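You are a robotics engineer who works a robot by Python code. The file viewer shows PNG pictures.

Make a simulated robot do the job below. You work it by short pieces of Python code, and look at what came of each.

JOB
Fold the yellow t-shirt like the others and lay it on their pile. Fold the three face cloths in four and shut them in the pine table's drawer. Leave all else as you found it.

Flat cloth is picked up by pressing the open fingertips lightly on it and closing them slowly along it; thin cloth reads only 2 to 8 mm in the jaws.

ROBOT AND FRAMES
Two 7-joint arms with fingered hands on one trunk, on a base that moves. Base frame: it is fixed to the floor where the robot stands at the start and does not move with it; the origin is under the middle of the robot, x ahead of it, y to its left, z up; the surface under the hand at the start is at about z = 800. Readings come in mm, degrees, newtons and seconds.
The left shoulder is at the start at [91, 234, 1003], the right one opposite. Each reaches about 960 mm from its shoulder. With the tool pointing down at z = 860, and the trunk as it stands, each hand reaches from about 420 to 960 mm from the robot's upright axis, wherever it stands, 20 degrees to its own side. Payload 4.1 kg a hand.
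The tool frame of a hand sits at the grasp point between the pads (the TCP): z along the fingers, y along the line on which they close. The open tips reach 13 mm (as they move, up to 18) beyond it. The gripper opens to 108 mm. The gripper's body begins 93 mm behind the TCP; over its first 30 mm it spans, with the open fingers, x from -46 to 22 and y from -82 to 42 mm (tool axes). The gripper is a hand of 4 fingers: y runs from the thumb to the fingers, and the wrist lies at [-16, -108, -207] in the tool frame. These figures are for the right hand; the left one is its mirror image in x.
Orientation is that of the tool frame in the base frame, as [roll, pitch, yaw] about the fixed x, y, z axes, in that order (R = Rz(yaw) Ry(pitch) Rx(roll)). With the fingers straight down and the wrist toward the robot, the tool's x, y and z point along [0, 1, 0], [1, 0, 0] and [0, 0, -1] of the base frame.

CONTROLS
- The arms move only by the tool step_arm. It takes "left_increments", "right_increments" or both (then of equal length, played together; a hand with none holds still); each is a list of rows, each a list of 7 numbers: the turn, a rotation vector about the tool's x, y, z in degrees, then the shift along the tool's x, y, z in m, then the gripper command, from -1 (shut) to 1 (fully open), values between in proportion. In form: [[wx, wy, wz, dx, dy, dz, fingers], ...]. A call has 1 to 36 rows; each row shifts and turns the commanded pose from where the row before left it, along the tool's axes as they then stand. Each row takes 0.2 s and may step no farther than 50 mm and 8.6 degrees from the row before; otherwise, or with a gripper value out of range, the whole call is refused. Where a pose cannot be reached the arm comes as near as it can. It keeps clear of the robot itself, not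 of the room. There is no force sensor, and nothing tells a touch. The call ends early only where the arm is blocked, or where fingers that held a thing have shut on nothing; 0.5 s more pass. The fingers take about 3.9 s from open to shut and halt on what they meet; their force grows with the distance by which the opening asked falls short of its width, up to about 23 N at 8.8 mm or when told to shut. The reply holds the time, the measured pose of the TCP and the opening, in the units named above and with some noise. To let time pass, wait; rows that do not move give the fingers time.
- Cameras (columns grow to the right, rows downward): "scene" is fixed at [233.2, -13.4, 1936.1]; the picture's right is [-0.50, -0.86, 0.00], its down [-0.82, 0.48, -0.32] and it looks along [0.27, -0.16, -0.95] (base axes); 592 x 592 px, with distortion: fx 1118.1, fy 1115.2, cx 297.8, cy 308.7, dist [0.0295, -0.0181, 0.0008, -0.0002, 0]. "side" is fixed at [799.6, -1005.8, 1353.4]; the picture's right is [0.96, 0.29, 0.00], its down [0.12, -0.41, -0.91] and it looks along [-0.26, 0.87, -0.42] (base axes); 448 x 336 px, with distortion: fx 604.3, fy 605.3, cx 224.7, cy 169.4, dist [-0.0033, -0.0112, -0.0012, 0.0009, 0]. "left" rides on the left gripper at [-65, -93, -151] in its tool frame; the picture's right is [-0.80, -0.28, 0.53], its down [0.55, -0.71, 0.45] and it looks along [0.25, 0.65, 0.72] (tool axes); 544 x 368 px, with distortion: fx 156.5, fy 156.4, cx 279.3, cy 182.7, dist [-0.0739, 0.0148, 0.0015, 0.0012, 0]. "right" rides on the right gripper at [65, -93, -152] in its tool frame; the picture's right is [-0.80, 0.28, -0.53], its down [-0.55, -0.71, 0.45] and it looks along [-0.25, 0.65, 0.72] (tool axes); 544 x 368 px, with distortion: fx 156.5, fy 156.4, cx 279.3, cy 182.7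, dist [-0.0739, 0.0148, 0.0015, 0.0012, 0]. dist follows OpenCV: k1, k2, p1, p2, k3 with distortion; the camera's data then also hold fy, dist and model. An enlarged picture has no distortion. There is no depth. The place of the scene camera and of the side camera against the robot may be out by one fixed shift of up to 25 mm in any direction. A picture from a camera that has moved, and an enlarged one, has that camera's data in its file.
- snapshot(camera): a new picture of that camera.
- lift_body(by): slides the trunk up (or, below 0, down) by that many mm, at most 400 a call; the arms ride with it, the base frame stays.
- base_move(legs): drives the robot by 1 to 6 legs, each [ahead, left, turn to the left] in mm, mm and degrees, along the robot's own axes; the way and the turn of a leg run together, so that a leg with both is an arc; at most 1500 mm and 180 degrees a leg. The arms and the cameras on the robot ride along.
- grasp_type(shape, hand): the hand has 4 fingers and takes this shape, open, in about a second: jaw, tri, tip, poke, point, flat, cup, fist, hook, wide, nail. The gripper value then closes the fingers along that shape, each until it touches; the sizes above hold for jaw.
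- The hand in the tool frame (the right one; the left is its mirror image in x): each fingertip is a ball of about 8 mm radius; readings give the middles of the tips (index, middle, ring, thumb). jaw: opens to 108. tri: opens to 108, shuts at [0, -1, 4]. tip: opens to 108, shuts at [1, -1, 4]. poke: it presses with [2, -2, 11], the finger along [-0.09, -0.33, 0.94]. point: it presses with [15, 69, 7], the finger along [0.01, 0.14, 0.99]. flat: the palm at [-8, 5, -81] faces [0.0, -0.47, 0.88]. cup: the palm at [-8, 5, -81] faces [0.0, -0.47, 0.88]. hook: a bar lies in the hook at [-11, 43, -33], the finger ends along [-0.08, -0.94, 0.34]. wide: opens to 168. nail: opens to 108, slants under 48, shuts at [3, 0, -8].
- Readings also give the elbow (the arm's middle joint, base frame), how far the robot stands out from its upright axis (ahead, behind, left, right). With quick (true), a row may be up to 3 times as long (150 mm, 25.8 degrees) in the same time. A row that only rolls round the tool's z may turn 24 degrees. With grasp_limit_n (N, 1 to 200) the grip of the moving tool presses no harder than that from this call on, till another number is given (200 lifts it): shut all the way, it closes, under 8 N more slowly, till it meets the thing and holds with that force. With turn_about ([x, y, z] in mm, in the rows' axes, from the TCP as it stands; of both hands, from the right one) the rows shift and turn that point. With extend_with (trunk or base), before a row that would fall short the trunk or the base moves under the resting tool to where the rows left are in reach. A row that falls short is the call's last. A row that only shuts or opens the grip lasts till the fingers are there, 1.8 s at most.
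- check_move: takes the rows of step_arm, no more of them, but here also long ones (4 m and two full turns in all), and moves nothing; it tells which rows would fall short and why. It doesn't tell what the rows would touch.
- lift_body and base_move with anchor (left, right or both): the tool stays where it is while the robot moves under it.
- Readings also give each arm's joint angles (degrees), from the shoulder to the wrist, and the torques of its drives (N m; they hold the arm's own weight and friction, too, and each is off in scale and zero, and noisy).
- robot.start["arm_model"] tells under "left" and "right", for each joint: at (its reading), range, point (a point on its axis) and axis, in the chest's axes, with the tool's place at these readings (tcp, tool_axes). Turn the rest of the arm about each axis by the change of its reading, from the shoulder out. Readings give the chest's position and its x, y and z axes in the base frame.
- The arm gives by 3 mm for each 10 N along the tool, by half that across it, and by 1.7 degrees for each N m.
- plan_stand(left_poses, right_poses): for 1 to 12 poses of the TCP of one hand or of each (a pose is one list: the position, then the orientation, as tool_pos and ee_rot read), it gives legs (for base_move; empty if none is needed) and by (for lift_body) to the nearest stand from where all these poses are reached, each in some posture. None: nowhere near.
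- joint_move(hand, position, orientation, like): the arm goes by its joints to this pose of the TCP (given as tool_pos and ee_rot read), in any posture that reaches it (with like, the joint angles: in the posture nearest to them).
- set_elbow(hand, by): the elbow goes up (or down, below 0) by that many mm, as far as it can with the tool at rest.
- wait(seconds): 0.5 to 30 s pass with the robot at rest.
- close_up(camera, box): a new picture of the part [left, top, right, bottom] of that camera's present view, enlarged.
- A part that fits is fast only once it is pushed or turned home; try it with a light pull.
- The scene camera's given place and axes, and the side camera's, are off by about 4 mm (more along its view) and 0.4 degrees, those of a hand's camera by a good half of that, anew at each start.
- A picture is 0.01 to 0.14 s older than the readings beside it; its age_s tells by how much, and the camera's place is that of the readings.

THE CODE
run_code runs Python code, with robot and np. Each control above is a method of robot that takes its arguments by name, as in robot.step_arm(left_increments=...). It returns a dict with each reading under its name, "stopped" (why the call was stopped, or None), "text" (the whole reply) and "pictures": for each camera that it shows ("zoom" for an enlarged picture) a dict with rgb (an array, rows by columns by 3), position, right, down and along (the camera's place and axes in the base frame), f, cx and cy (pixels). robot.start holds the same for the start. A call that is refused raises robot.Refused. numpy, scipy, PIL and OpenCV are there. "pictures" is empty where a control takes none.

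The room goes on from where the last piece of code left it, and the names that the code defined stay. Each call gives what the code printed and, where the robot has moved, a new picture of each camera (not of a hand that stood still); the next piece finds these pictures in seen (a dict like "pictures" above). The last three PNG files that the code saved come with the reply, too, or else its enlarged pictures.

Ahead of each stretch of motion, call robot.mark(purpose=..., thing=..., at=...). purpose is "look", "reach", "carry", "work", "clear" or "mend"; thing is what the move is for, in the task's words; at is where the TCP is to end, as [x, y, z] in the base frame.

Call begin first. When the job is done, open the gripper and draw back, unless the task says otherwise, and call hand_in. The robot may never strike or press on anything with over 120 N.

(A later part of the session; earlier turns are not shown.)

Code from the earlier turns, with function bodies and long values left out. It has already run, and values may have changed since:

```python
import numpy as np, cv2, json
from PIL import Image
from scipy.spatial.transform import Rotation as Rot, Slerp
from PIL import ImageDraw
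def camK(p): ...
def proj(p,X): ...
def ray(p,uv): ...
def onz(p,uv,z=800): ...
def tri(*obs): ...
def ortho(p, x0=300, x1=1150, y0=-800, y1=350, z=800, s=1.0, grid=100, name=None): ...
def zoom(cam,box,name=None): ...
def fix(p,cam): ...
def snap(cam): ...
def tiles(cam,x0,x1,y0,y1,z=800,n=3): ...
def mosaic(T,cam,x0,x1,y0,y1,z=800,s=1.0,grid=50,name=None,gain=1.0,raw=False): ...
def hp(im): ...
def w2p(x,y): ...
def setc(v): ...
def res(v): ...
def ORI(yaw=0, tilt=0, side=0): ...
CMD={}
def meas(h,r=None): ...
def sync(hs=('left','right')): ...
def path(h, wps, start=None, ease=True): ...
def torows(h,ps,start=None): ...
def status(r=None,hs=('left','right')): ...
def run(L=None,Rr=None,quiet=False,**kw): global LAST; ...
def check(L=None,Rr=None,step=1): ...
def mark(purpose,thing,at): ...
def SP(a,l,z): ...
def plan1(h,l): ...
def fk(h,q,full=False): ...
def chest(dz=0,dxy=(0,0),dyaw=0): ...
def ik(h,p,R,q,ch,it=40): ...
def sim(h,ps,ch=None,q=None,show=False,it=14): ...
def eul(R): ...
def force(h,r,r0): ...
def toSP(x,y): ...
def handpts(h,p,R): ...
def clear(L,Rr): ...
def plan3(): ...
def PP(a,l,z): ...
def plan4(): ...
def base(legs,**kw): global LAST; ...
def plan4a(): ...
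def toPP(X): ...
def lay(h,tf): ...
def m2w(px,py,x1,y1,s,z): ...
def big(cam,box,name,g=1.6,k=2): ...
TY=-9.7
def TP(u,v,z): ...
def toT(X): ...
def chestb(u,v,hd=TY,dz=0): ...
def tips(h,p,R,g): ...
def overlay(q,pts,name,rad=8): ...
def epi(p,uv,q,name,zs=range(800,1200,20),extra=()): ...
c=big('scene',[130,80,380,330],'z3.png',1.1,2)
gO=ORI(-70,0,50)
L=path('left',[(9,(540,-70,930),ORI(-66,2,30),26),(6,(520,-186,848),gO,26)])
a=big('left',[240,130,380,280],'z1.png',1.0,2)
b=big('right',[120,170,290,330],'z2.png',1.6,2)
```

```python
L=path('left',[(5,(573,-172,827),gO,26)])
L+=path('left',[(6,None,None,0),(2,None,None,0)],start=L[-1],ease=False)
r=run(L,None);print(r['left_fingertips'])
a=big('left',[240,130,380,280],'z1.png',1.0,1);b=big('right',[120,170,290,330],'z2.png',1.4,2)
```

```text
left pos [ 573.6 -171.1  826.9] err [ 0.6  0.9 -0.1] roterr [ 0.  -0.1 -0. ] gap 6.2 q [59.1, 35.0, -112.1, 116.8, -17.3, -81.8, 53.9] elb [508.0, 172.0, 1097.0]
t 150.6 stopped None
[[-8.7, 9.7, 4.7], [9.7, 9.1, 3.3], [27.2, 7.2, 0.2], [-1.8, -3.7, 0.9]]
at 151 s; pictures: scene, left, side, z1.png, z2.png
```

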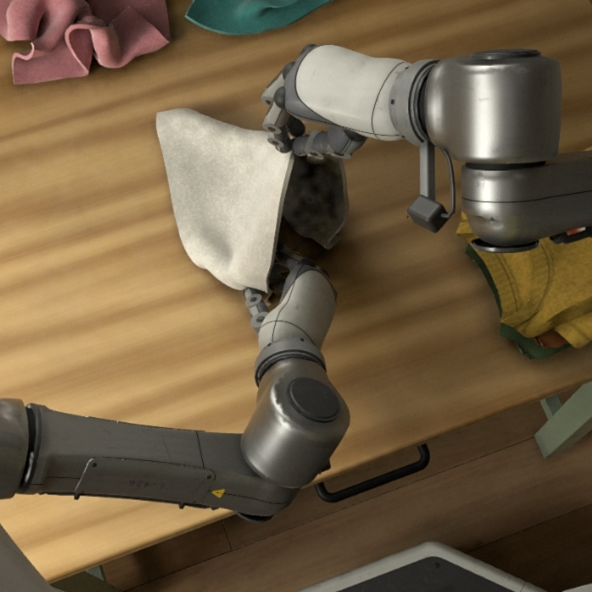

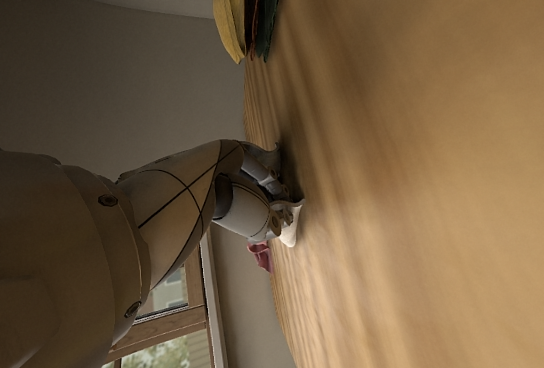

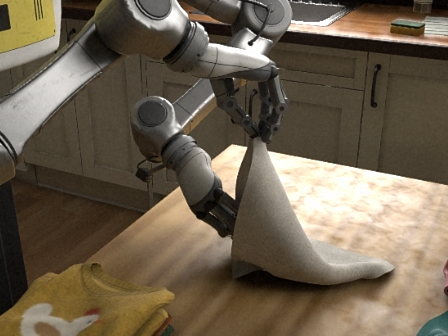

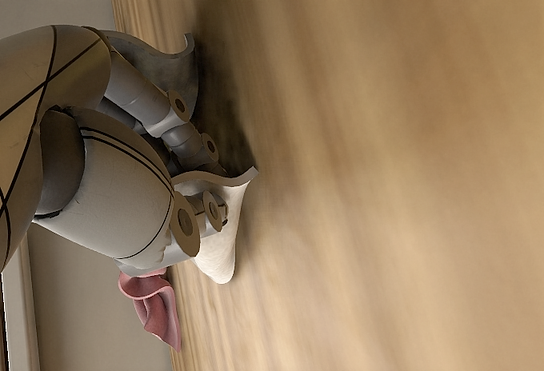

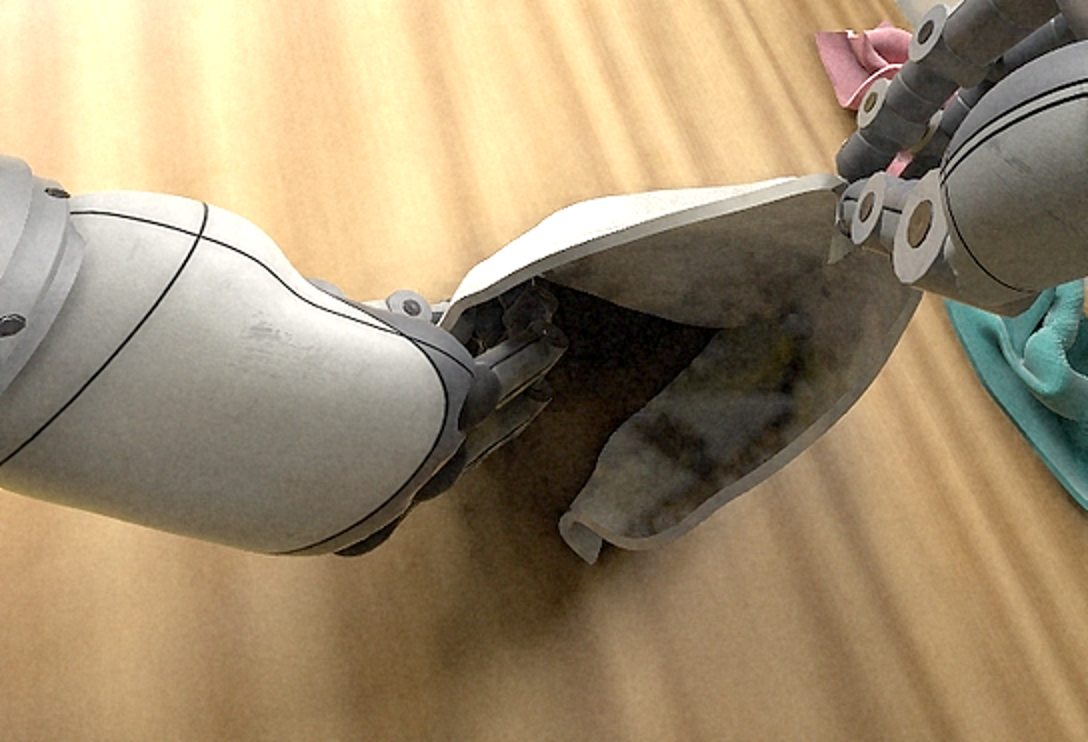

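```python
mark('carry','white face cloth',TP(775,-12,1080))
n=18
Rr=path('right',[(n,TP(775,-228,1080),ORI(TY+40,12),0)])
L0=path('left',[(n,TP(775,-12,1080),ORI(TY-105,0,-5),0)])
d0=CMD['left'][0]-CMD['right'][0];d1=L0[-1][0]-Rr[-1][0]
fr=[np.linalg.norm(x[0]-CMD['right'][0])/np.linalg.norm(Rr[-1][0]-CMD['right'][0]) for x in Rr]
L=[]
for f,l,rr in zip(fr,L0,Rr):
    d=d0*(1-f)+d1*f;d=d/np.linalg.norm(d)*(219-3*f-24*f*(1-f));L.append((rr[0]+d,l[1],0))
print(clear(L,Rr),sim('left',L,show=5),sim('right',Rr))
r=check(L,Rr)
```

```text
0 [ 574. -171.  828.] [  59.   35. -111.  116.  -17.  -80.   53.] 0.0 0.0 elb [ 507.  175. 1096.] wr [ 400. -119.  975.]
5 [ 620. -149.  871.] [  67.   50. -106.  121.    1.  -52.   43.] 0.0 0.0 elb [ 517.  240. 1187.] wr [ 498.  -71. 1055.]
10 [ 701. -123.  983.] [ 116.   43. -145.  106.   51.   16.   28.] 49.2 4.9 elb [ 514.  122. 1456.] wr [ 679.  -55. 1213.]
15 [ 756. -139. 1071.] [ 104.   39. -135.   57.    3.   69.   75.] 0.0 0.0 elb [ 545.  109. 1381.] wr [ 823.  -53. 1278.]
17 [ 762. -142. 1080.] [ 101.   37. -129.   49.   -2.   76.   78.] 0.0 0.0 elb [ 551.  104. 1358.] wr [ 838.  -58. 1285.]
(88, 6, (np.int64(2), np.int64(0))) (np.float64(73.4), array([  59.,   35., -145.,   49.,  -17.,  -80.,   13.]), array([ 116.,   57., -106.,  121.,   56.,   76.,   78.]), np.float64(29.0)) (np.float64(0.0), array([ 46.,  40., -52., 109.,  32., -70.,  27.]), array([ 58.,  48., -47., 130.,  56., -60.,  43.]), np.float64(2.0))
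step 1 every row is in reach
left fingertips at the last pose, as now bent (base frame): [[749.0, -147.0, 1077.0], [766.0, -155.0, 1076.0], [783.0, -160.0, 1077.0], [761.0, -137.0, 1079.0]]
right fingertips at the last pose, as now bent (base frame): [[730.0, -343.0, 1077.0], [738.0, -360.0, 1077.0], [743.0, -377.0, 1080.0], [722.0, -355.0, 1077.0]]
at 151 s; pictures: scene, side
```

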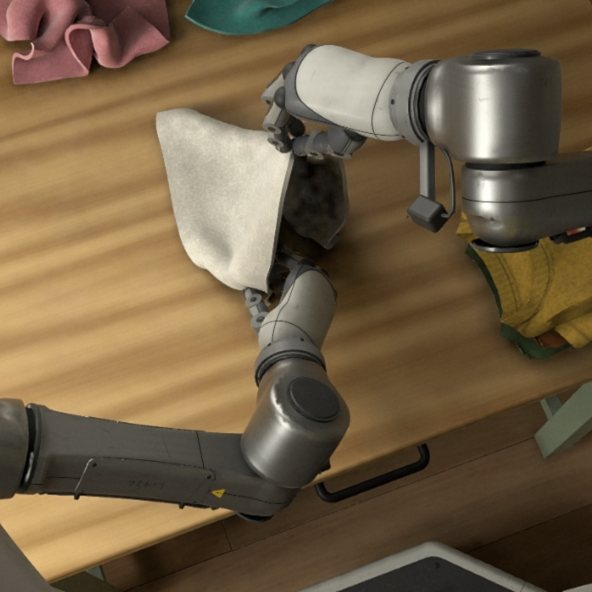

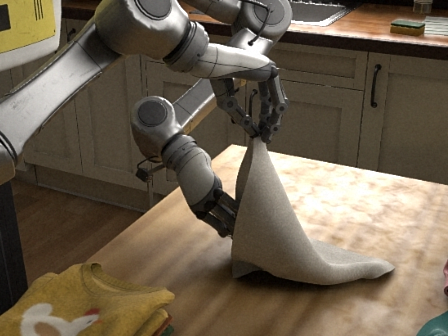

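```python
L0=path('left',[(9,TP(700,-12,950),ORI(-62,0,15),0),(9,TP(775,-12,1080),ORI(-85,0,0),0)])
L=[(l[0],l0[1],0) for l,l0 in zip(L,L0)]
s_=sim('left',L,show=3);print(clear(L,Rr),s_)
if s_[0]<5 and s_[2][5]<-12:
    r=run(L,Rr)
    c=big('side',[230,20,448,300],'z3.png',1.0,2)
```

```text
0 [ 574. -171.  828.] [  59.   35. -111.  117.  -17.  -80.   53.] 0.0 0.0 elb [ 507.  176. 1095.] wr [ 400. -120.  975.]
3 [ 595. -162.  846.] [  59.   42. -104.  120.   -7.  -71.   53.] 0.0 0.0 elb [ 508.  210. 1120.] wr [ 445. -105. 1016.]
6 [ 635. -141.  889.] [ 65.  52. -96. 122.  13. -56.  52.] 0.0 0.0 elb [ 510.  252. 1182.] wr [ 526.  -72. 1084.]
9 [ 684. -124.  958.] [ 77.  59. -95. 118.  41. -40.  41.] 0.0 0.0 elb [ 511.  270. 1268.] wr [ 611.  -40. 1164.]
12 [ 729. -128. 1028.] [  94.   59. -101.  108.   90.  -30.    2.] 0.0 0.0 elb [ 516.  240. 1359.] wr [ 695.  -27. 1237.]
15 [ 756. -139. 1071.] [ 92.  55. -88.  92. 117. -45. -27.] 0.0 0.0 elb [ 528.  217. 1349.] wr [ 755.  -31. 1279.]
17 [ 762. -142. 1080.] [ 91.  53. -84.  88. 119. -50. -31.] 0.0 0.0 elb [ 532.  210. 1340.] wr [ 769.  -33. 1287.]
(77, 5, (np.int64(2), np.int64(0))) (np.float64(0.0), array([  58.,   35., -111.,   88.,  -17.,  -80.,  -31.]), array([ 95.,  60., -84., 122., 119., -30.,  54.]), np.float64(19.0))
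left pos [ 762.3 -141.7 1079.5] err [ 0.4  0.7 -0.5] roterr [ 0.  -0.   0.1] gap 4.8 q [95.2, 54.0, -90.4, 88.7, 123.9, -46.2, -33.0] elb [527.0, 207.0, 1365.0]
right pos [ 725.5 -355.4 1079.7] err [-0.  -0.1 -0.3] roterr [ 0.1 -0.1  0. ] gap 0.0 q [56.8, 47.8, -45.4, 109.8, 55.4, -61.5, 27.3] elb [345.0, -647.0, 1154.0]
t 155.4 stopped None
at 156 s; pictures: scene, right, left, side, z3.png
```

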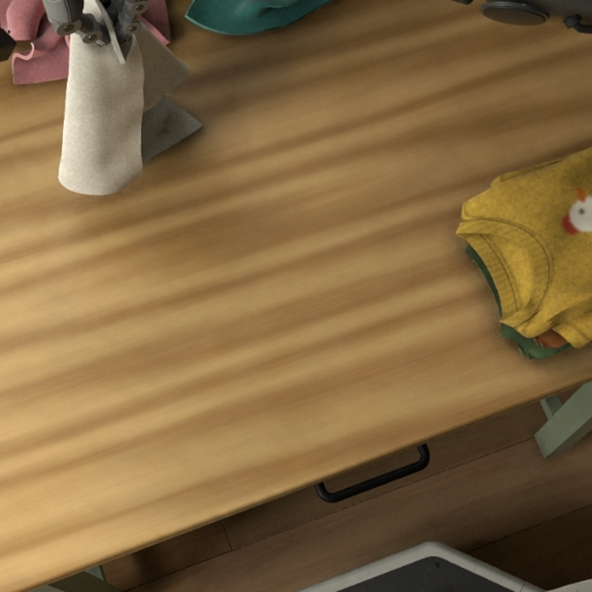

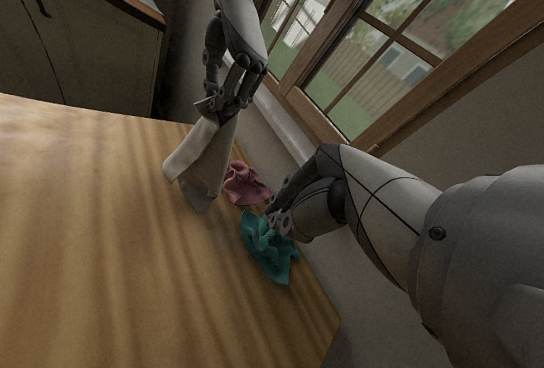

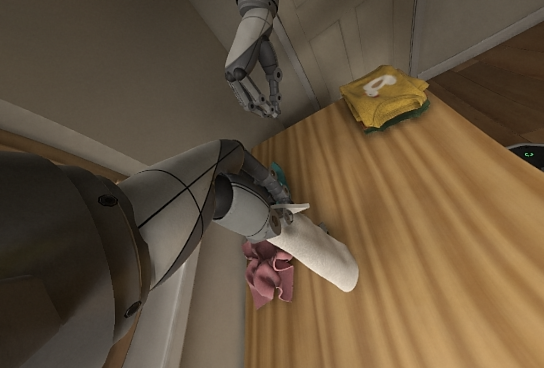

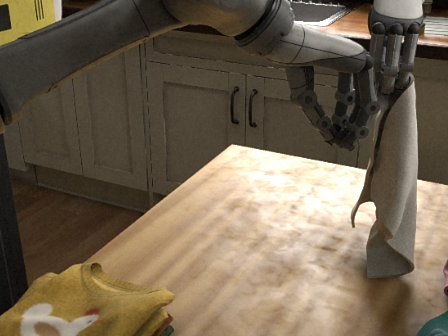

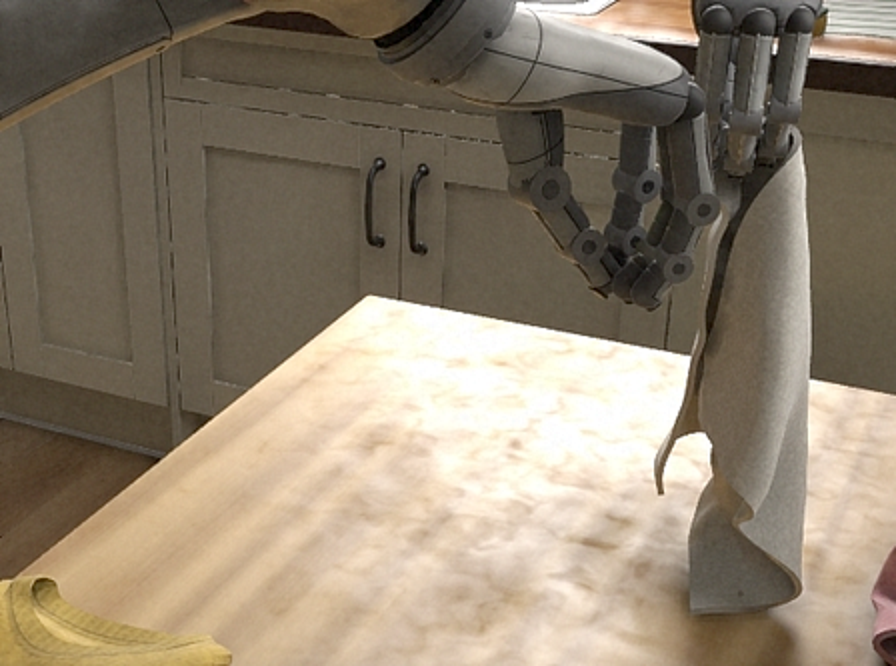

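```python
F={k:fix(seen[k],k) for k in ('scene','side','left','right')}
print(toT(onz(F['scene'],[(201,126)],803)[0]))
X,e=tri((F['scene'],(188,70)),(F['right'],(217,195)));print(toT(X),e)
mark('mend','white face cloth',TP(535,180,824))
L=path('left',[(4,TP(745,18,1075),ORI(-62,5,0),0),(7,TP(635,105,965),ORI(-55,15,0),0)])
Rr=path('right',[(11,TP(640,-230,1000),ORI(TY+35,5),30)])
print(clear(L,Rr),sim('left',L),sim('right',Rr))
r=run(L,Rr)
c=big('side',[230,20,448,300],'z3.png',1.0,2)
```

```text
[803.8 -86.5 803. ]
[824.6 -86.9 891.3] [0.7, 0.7]
(137, 0, (np.int64(1), np.int64(1))) (np.float64(0.0), array([  56.,   55., -113.,   91.,   21.,  -44.,  -29.]), array([104.,  82., -86., 125., 122., -16.,  58.]), np.float64(17.0)) (np.float64(0.0), array([ 45.,  48., -51., 110.,  40., -72.,  27.]), array([ 57.,  51., -46., 131.,  56., -61.,  45.]), np.float64(3.0))
left pos [643.6  -3.  964.4] err [-0.   0.5 -0.6] roterr [ 0.2  0.2 -0.1] gap 4.2 q [57.1, 82.4, -87.5, 125.3, 20.8, -15.4, 58.5] elb [391.0, 400.0, 1265.0]
right pos [ 591.9 -334.4 1000. ] err [-0.2  0.1  0. ] roterr [-0.  -0.2  0.1] gap 27.5 q [44.1, 50.1, -49.8, 131.2, 40.0, -73.0, 44.6] elb [288.0, -667.0, 1099.0]
t 159.2 stopped None
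at 159 s; pictures: scene, right, left, side, z3.png
```

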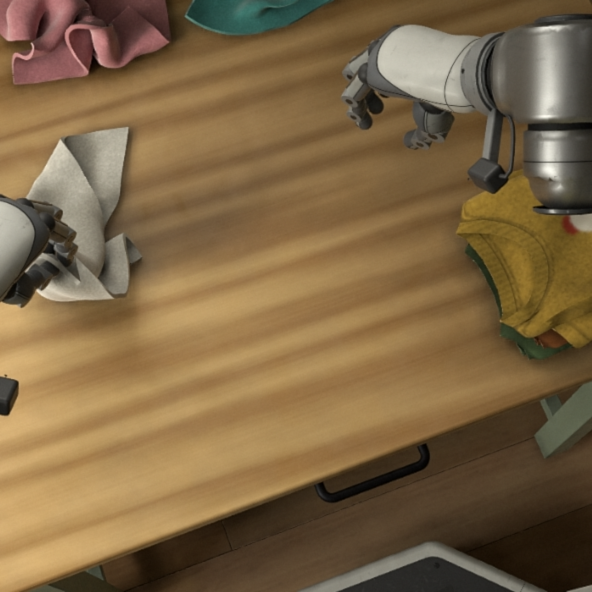

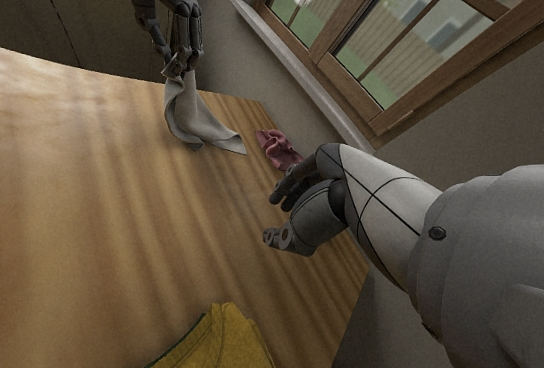

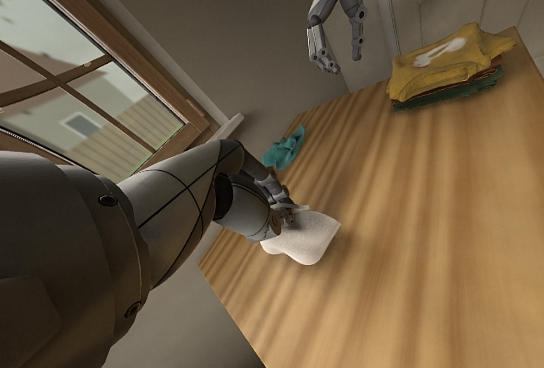

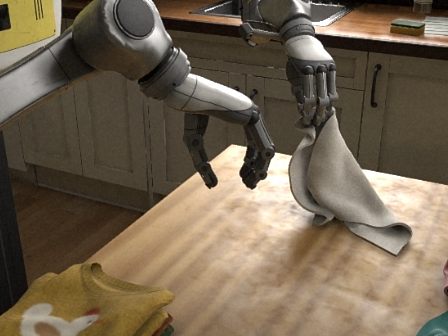

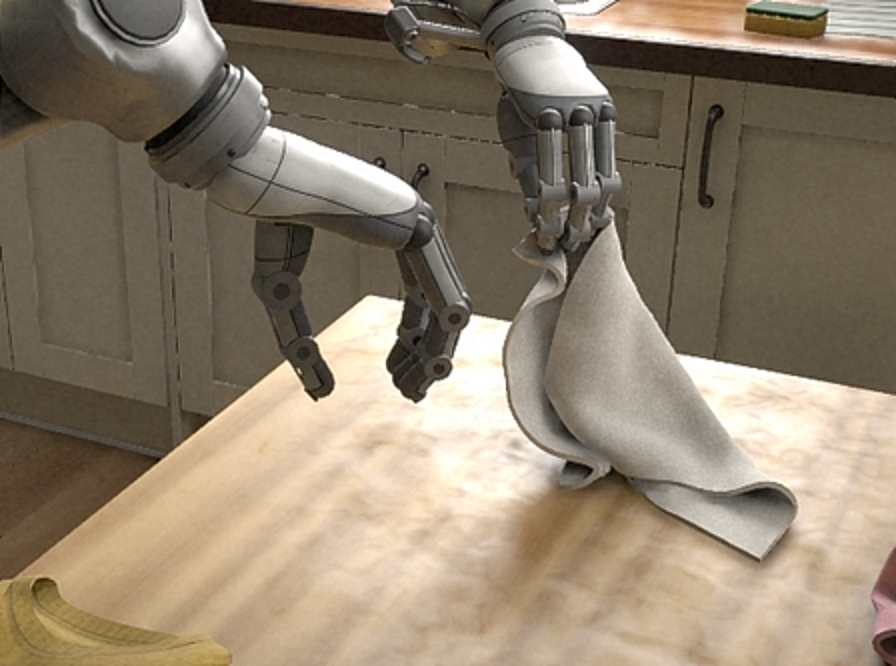

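```python
mark('mend','white face cloth',TP(700,60,1175))
L=path('left',[(9,TP(700,60,1175),ORI(-62,5,0),0)])
Rr=path('right',[(9,TP(690,-130,985),ORI(0,0,45),30)])
print(clear(L,Rr),sim('left',L,show=4),sim('right',Rr,show=4))
r=run(L,Rr)
robot.wait(seconds=1.5)
c=big('side',[230,0,448,280],'z3.png',1.0,2);s1=big('scene',[0,0,250,250],'z1.png',1.0,1)
```

```text
0 [646.  -5. 972.] [ 60.  82. -89. 125.  23. -16.  58.] 0.0 0.0 elb [ 397.  398. 1271.] wr [ 569.  133. 1145.]
4 [ 677.  -36. 1087.] [ 104.   80. -116.  126.   70.  -16.   32.] 0.0 0.0 elb [ 424.  342. 1409.] wr [ 618.   92. 1275.]
8 [ 700.  -59. 1175.] [ 114.   75. -108.  116.  109.  -31.    4.] 0.0 0.0 elb [ 431.  308. 1454.] wr [ 655.   60. 1372.]
0 [ 594. -331.  999.] [ 44.  50. -49. 130.  41. -72.  45.] 0.0 0.0 elb [ 290. -664. 1097.] wr [ 488. -404. 1195.]
4 [ 631. -282.  991.] [ 39.  41. -43. 121.  45. -64.  58.] 0.0 0.0 elb [ 291. -628. 1048.] wr [ 529. -409. 1160.]
8 [ 658. -244.  985.] [ 35.  33. -39. 114.  44. -57.  68.] 0.0 0.0 elb [ 286. -587. 1004.] wr [ 550. -402. 1120.]
(223, 5, (np.int64(0), np.int64(1))) (np.float64(0.0), array([  60.,   75., -118.,  116.,   23.,  -31.,    4.]), array([115.,  83., -89., 127., 109., -16.,  58.]), np.float64(20.0)) (np.float64(0.0), array([ 35.,  33., -49., 114.,  41., -72.,  45.]), array([ 44.,  50., -39., 130.,  45., -57.,  68.]), np.float64(4.0))
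left pos [ 700.2  -59.  1174.8] err [ 0.1 -0.2 -0.2] roterr [ 0.  -0.1 -0. ] gap 4.2 q [116.6, 75.1, -110.9, 117.0, 110.0, -29.4, 4.1] elb [425.0, 305.0, 1463.0]
right pos [ 657.8 -243.9  984.5] err [-0.4  0.5 -0.5] roterr [-0.2  0.  -0. ] gap 27.6 q [34.4, 32.4, -38.2, 115.2, 43.7, -58.4, 67.7] elb [284.0, -585.0, 1000.0]
t 161.4 stopped None
at 163 s; pictures: scene, right, left, side, z3.png, z1.png
```

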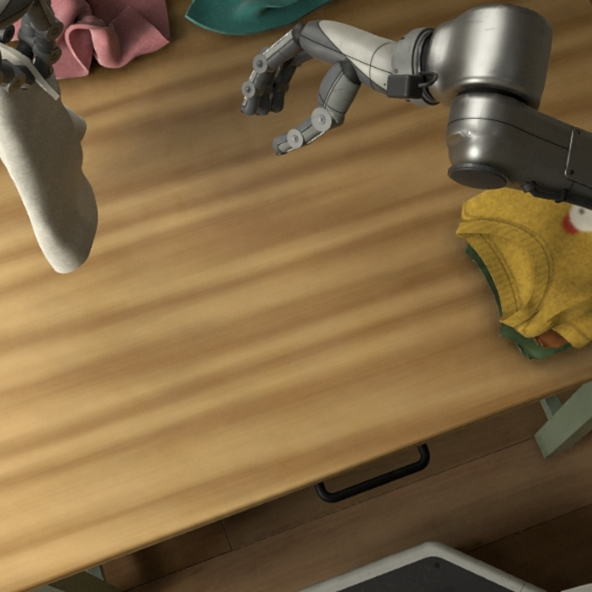

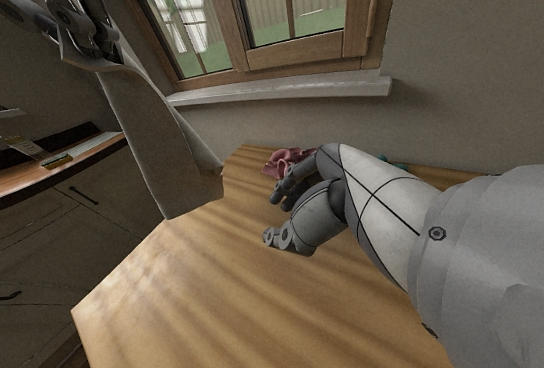

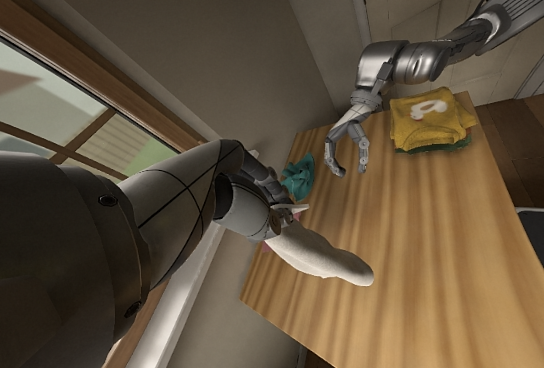

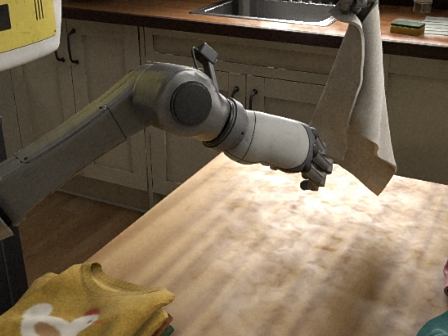

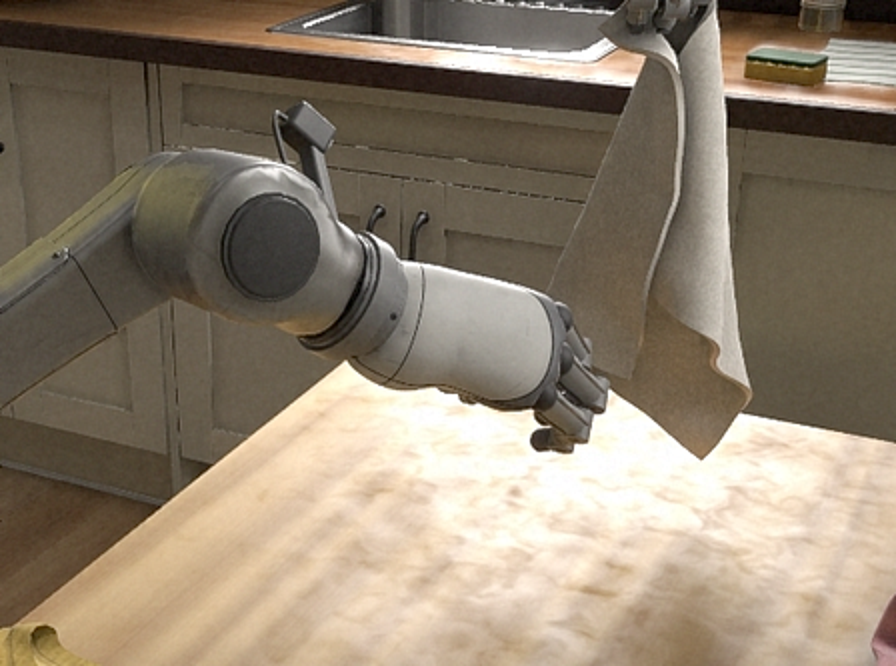

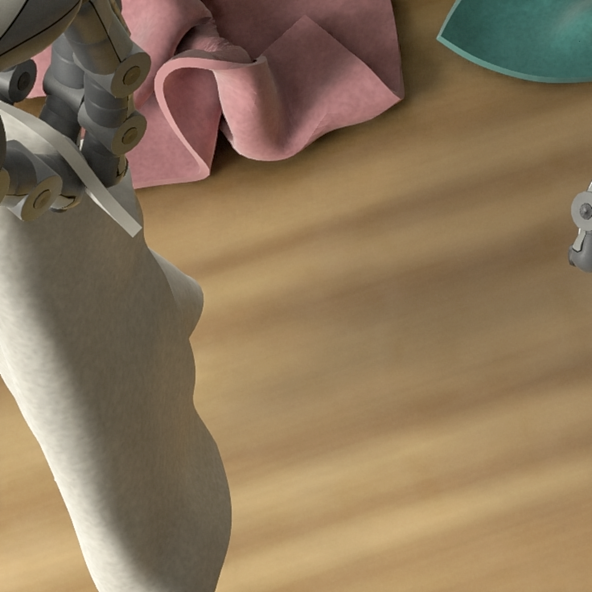

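```python
b=big('right',[60,30,260,250],'z2.png',1.9,2);c=big('side',[290,90,420,210],'z3.png',1.1,2);a=big('left',[250,190,390,300],'z1.png',1.0,2)
```

```text
at 165 s; pictures: z2.png, z3.png, z1.png
```

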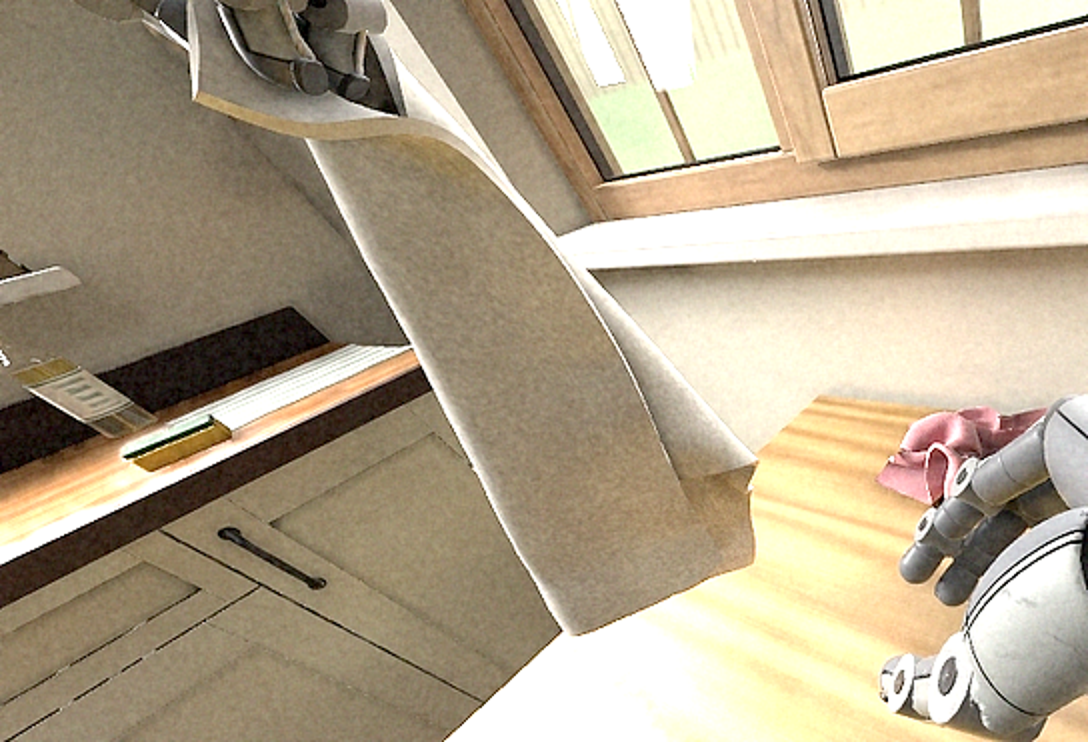

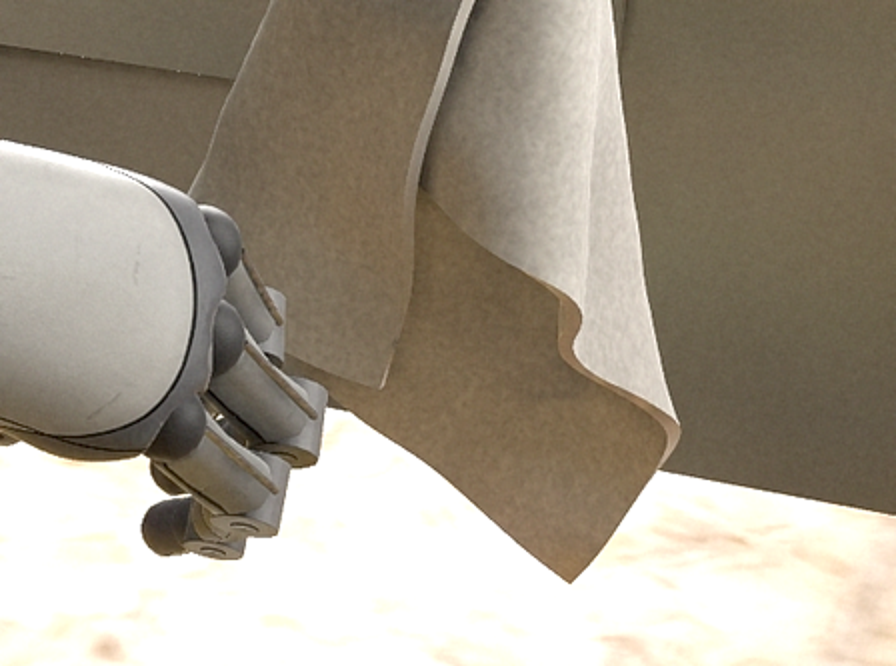

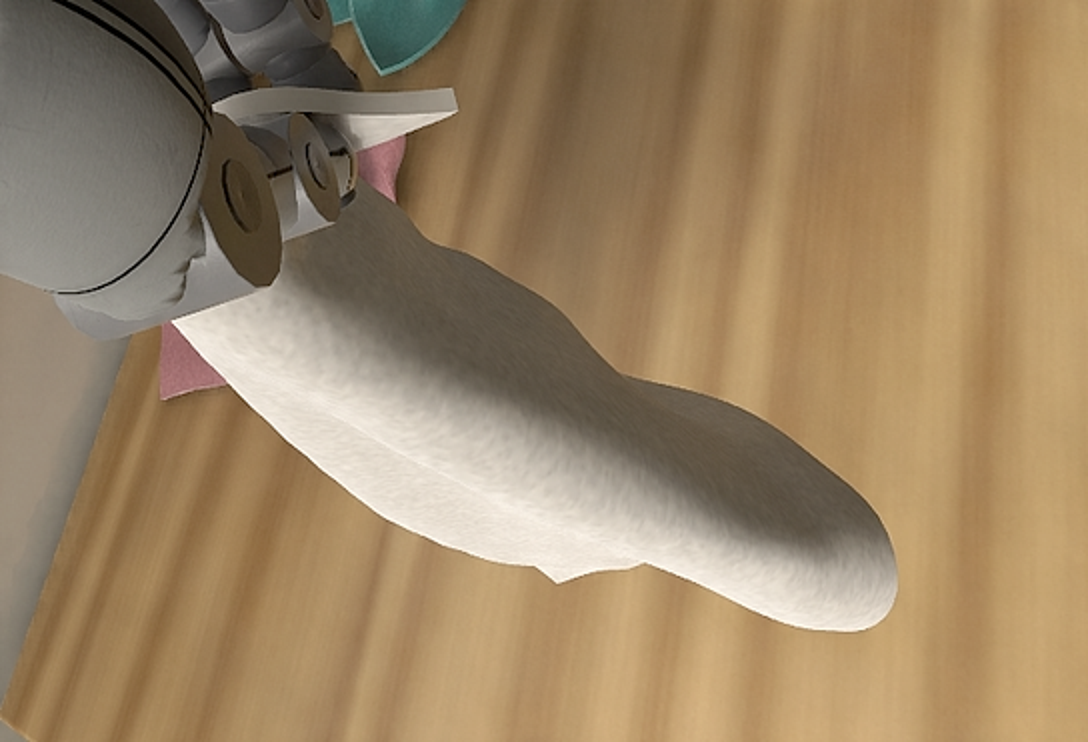

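```python
def epiy(p,uv,q,name,ys,ax=1):
    im=Image.fromarray(q['rgb']).copy();d=ImageDraw.Draw(im)
    for k,u in enumerate(uv):
        cc,D=ray(p,u)
        for y in ys:
            X=cc+D[0]*(y-cc[ax])/D[0,ax];x,yy=proj(q,X)[0];col=['red','blue','green','magenta','black'][k%5]
            d.ellipse([x-2,yy-2,x+2,yy+2],fill=col);d.text((x+3,yy),str(y),fill=col)
    im.save(name)
b2=big('right',[165,140,235,225],'z2.png',1.7,2)
epiy(c,[(382,387),(415,190),(571,582),(560,290),(290,355)],b2,'z2.png',range(-120,21,20))
epiy(c,[(382,387),(415,190),(571,582),(560,290),(290,355)],a,'z1.png',range(-120,21,20))
```

```text
at 165 s; pictures: z2.png, z1.png
```

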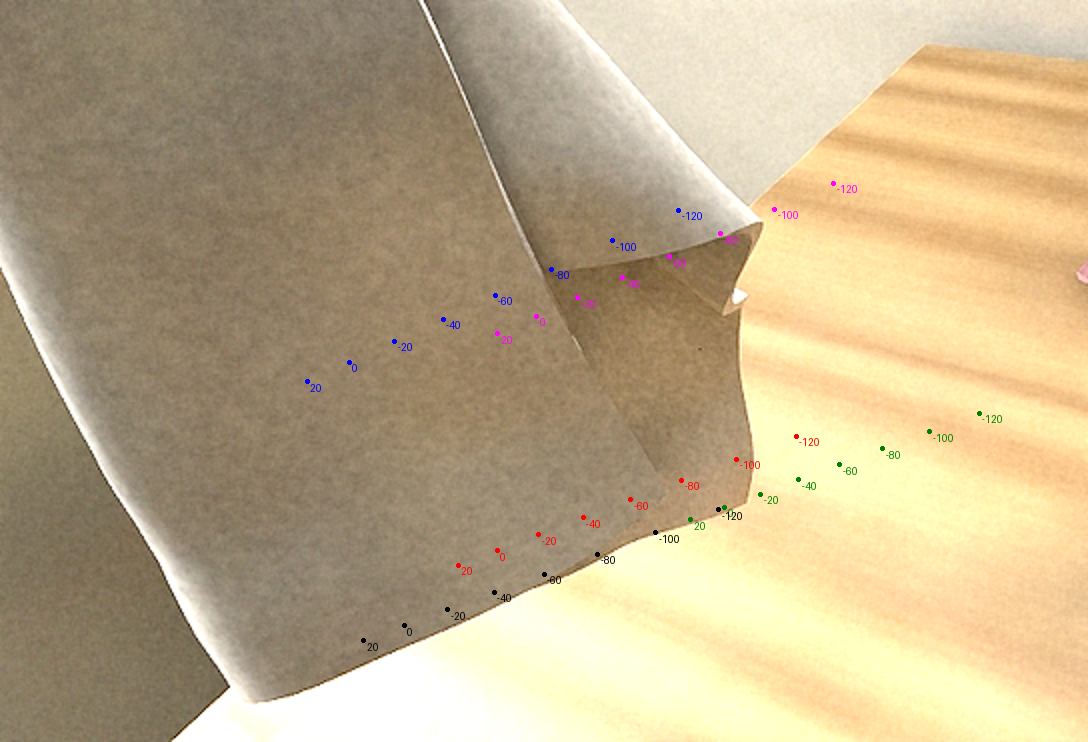

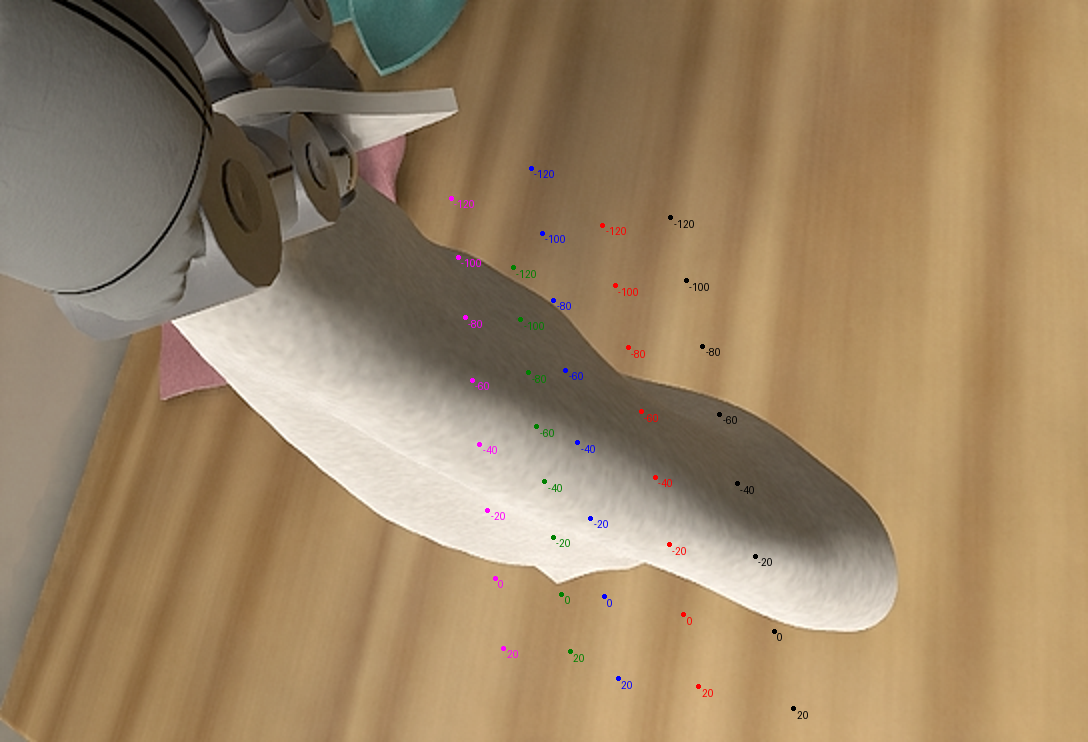

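```python
def aty(p,uv,y):
    cc,D=ray(p,uv);return np.round(cc+D[0]*(y-cc[1])/D[0,1],1)
Dt=aty(c,(382,387),-72);print('D',Dt,'edge',aty(c,(415,190),-78),'low',aty(c,(290,355),-62),'B',aty(c,(571,582),-8),'Alobe',aty(c,(560,290),-92),aty(c,(675,430),-55))
Pl=CMD['left'][0].copy()
for hd in (-115,-125,-135):
    L=path('left',[(10,TP(680,20,1235),ORI(hd,5,0),0)])
    print(hd,sim('left',L))
    Rz=Rot.from_euler('z',hd+62,degrees=True);D2=L[-1][0]+Rz.apply(Dt-Pl);h2=hd+62+75
    R2=ORI(h2,0,105);g=D2+R2.apply([8,0,20])
    Rr=path('right',[(12,g-R2.apply([0,0,70]),R2,30),(4,g,None,30)])
    print('  ',np.round(D2),h2,sim('right',Rr),clear(L,Rr))
```

```text
D [713.  -72.  926.1] edge [717.7 -78.  991.9] low [683.9 -62.  928.7] B [773.6  -8.  837. ] Alobe [761.9 -92.  971.3] [798.8 -55.  915.6]
-115 (np.float64(0.0), array([  95.,   62., -108.,   89.,  112.,  -78.,  -55.]), array([114.,  75., -68., 115., 141., -31.,   1.]), np.float64(10.0))
   [ 671. -113.  986.] 22 (np.float64(0.0), array([ 33.,   5., -38.,  64.,  46., -63.,  10.]), array([ 37.,  32., -16., 114., 120., -43.,  67.]), np.float64(13.0)) (196, 15, (np.int64(0), np.int64(0)))
-125 (np.float64(0.0), array([  95.,   58., -107.,   83.,  113.,  -87.,  -63.]), array([114.,  75., -66., 115., 142., -32.,   0.]), np.float64(11.0))
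   [ 668. -112.  986.] 12 (np.float64(0.0), array([ 28.,   7., -38.,  80.,  45., -57.,  15.]), array([ 34.,  32., -18., 114., 115., -37.,  67.]), np.float64(12.0)) (196, 15, (np.int64(0), np.int64(0)))
-135 (np.float64(0.0), array([  95.,   54., -107.,   78.,  113.,  -95.,  -71.]), array([114.,  75., -65., 115., 143., -32.,  -1.]), np.float64(13.0))
   [ 665. -111.  986.] 2 (np.float64(0.0), array([ 22.,   9., -38.,  91.,  45., -57.,  19.]), array([ 34.,  32., -23., 114., 109., -24.,  67.]), np.float64(12.0)) (196, 15, (np.int64(0), np.int64(0)))
at 165 s; pictures: none, as the robot has not moved
```

```python
hd=-120
L=path('left',[(13,TP(680,20,1235),ORI(hd,5,0),0)])
Rz=Rot.from_euler('z',hd+62,degrees=True);D2=L[-1][0]+Rz.apply(Dt-Pl)
R2=ORI(15,0,103)
Rr=path('right',[(13,D2-R2.apply([0,0,110])+[0,0,10],R2,30)])
mark('mend','white face cloth',Rr[-1][0])
print(sim('right',Rr,show=4))
r=run(L,Rr);LAST=robot.wait(seconds=1.5)
b=big('right',[180,100,360,280],'z2.png',1.6,2);c=big('side',[260,50,420,210],'z3.png',1.1,2);s1=big('scene',[0,0,280,280],'z1.png',1.0,1)
```

```text
0 [ 659. -244.  985.] [ 34.  32. -38. 114.  45. -57.  67.] 0.0 0.0 elb [ 285. -584. 1000.] wr [ 552. -404. 1117.]
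4 [ 671. -235.  980.] [ 33.  32. -34. 105.  68. -43.  54.] 0.0 0.0 elb [ 278. -582.  993.] wr [ 582. -437. 1060.]
8 [ 688. -223.  974.] [ 32.  22. -23.  84. 109. -47.  21.] 0.0 0.0 elb [ 290. -530.  969.] wr [ 624. -447.  961.]
12 [ 697. -216.  971.] [ 33.  13. -14.  69. 119. -59.  11.] 0.0 0.0 elb [ 307. -477.  959.] wr [ 644. -436.  909.]
(np.float64(0.0), array([ 32.,  13., -38.,  69.,  45., -59.,  11.]), array([ 34.,  32., -14., 114., 119., -40.,  67.]), np.float64(12.0))
left pos [ 673.1  -94.7 1234.9] err [-0.5  0.2 -0.1] roterr [-0.   0.1  0. ] gap 3.6 q [101.8, 61.5, -78.1, 86.0, 147.3, -78.7, -64.0] elb [496.0, 240.0, 1416.0]
right pos [ 696.5 -215.3  971. ] err [-0.5  1.  -0.4] roterr [ 0.1 -0.2 -0.1] gap 27.6 q [32.8, 13.6, -14.6, 70.7, 119.2, -58.0, 10.6] elb [302.0, -481.0, 957.0]
t 168.4 stopped None
at 170 s; pictures: scene, right, left, side, z2.png, z3.png, z1.png
```

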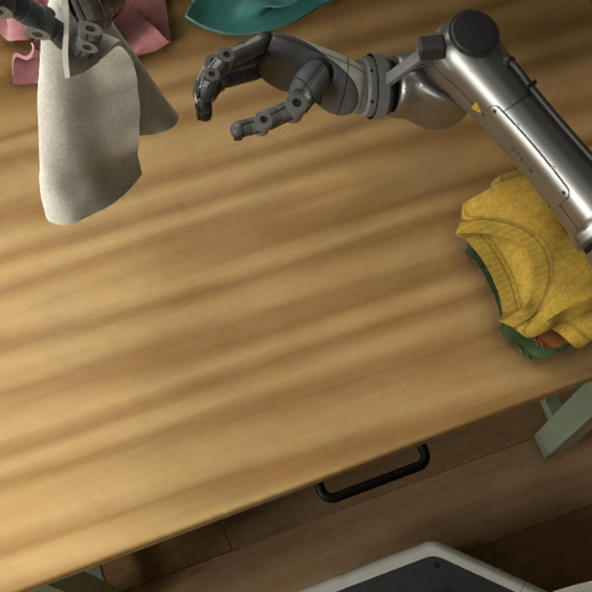

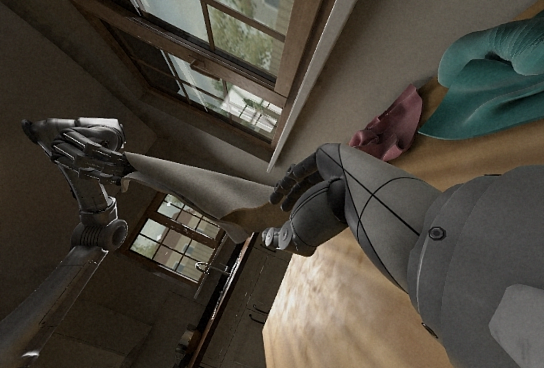

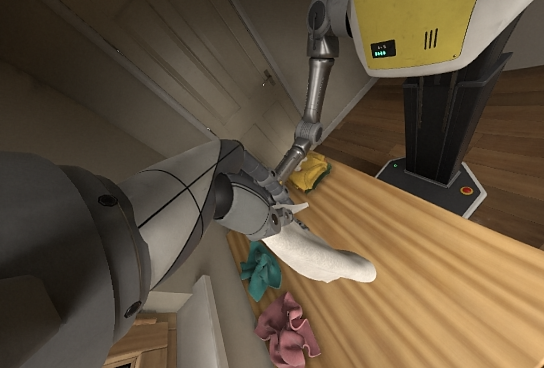

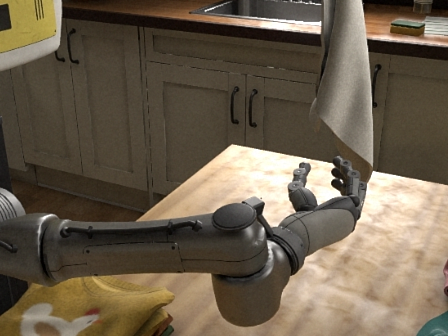

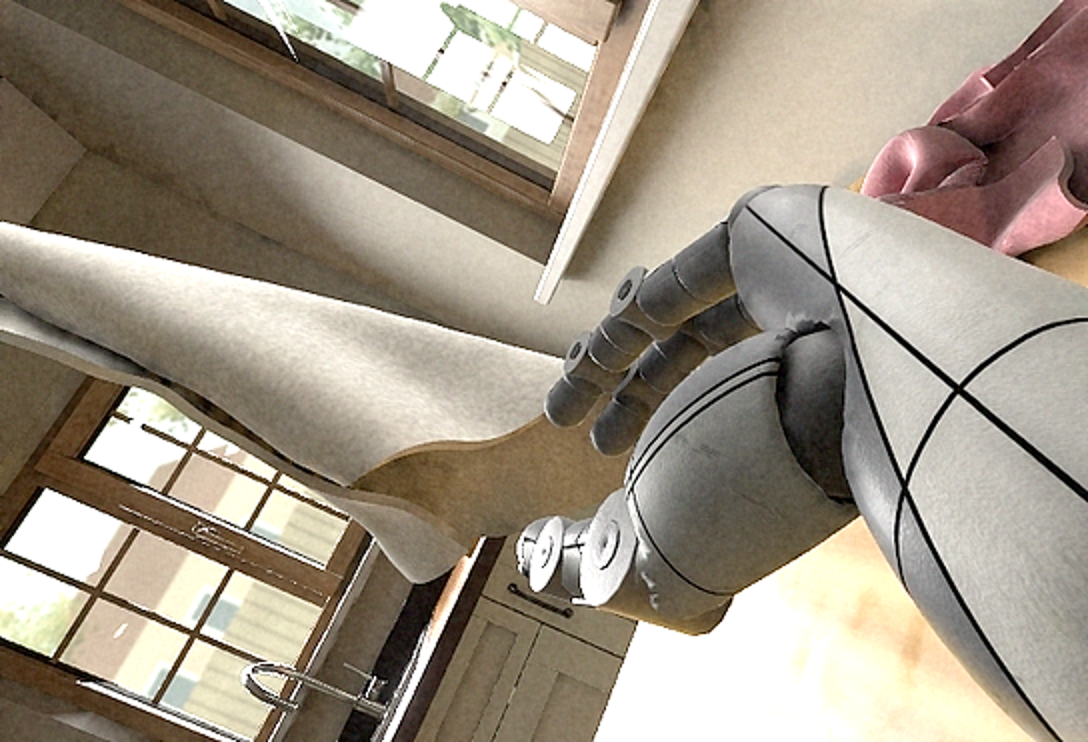

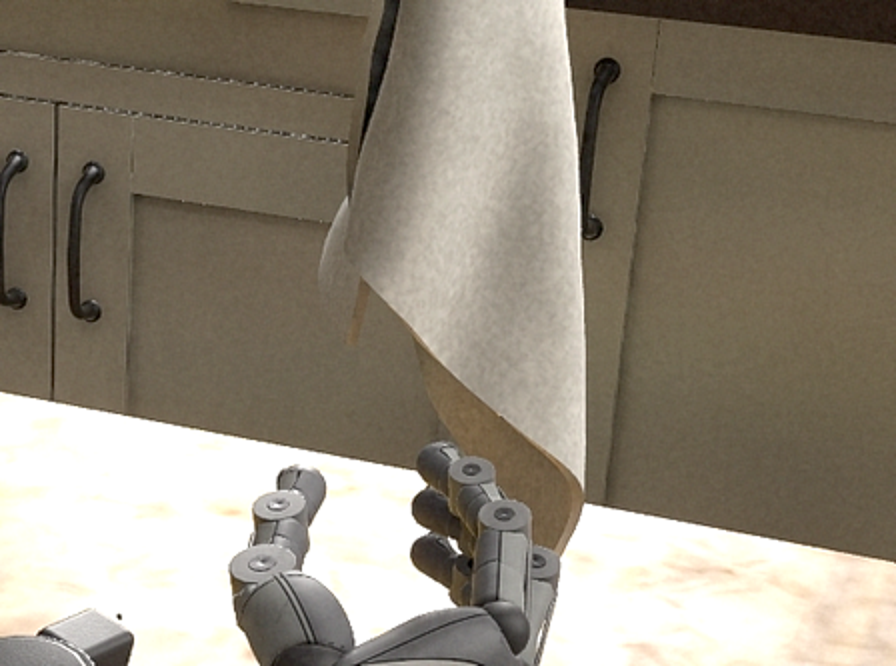

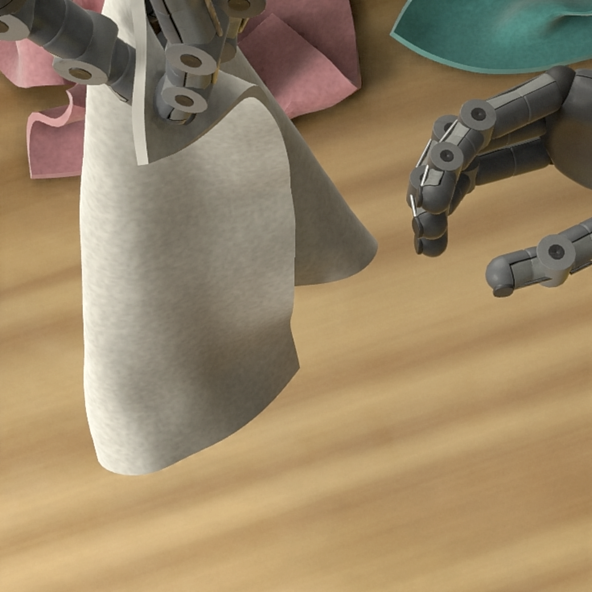

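```python
Dt,e=tri((c,(350,343)),(s1,(299,367)));print('D',Dt,e)
F={k:fix(seen[k],k) for k in ('scene','side','left','right')}
print('wrist bottom',aty(F['side'],(248,327),-440),aty(F['side'],(248,327),-480))
P,Rt,ax,pt=fk('right',LAST['right_joint angles'],True);cc,C=chest();print(np.round(pt@C.T+cc),np.round(ax@C.T,2))
print('lobe',*tri((c,(335,300)),(s1,(130,473))));print('Alobe',*tri((c,(350,255)),(b,(400,452))),'far lobe',*tri((c,(580,500)),(s1,(376,250))))
R2=ORI(12,0,97);g=Dt+[-3,19,15]
pts=tips('right',g,R2,28);print(np.round(pts))
overlay(c,pts,'z3.png');overlay(s1,pts,'z1.png');overlay(b,np.vstack([pts,Dt]),'z2.png')
```

```text
D [ 670.7 -116.8  986.9] [0.7, 0.7]
wrist bottom [ 645.9 -440.   853.2] [ 655.7 -480.   887.5]
[[  87. -307. 1254.]
 [  86. -381. 1258.]
 [ 143. -413. 1163.]
 [ 304. -481.  958.]
 [ 413. -476.  944.]
 [ 641. -434.  911.]
 [ 662. -384.  921.]] [[-0.17 -0.94  0.3 ]
 [-0.86 -0.01 -0.52]
 [ 0.5  -0.28 -0.82]
 [ 0.09 -0.92  0.37]
 [ 0.98  0.15  0.14]
 [ 0.12  0.15 -0.98]
 [ 0.38  0.91  0.18]]
lobe [659.9 -33.3 976.2] [7.2, 7.2]
Alobe [ 681.7 -154.4 1030.4] [9.3, 9.3] far lobe [ 745.2 -175.9  949.9] [20.7, 20.7]
[[ 689.  -90. 1011.]
 [ 688.  -88.  992.]
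 [ 689.  -90.  975.]
 [ 646. -100. 1001.]]
at 170 s; pictures: z3.png, z1.png, z2.png
```

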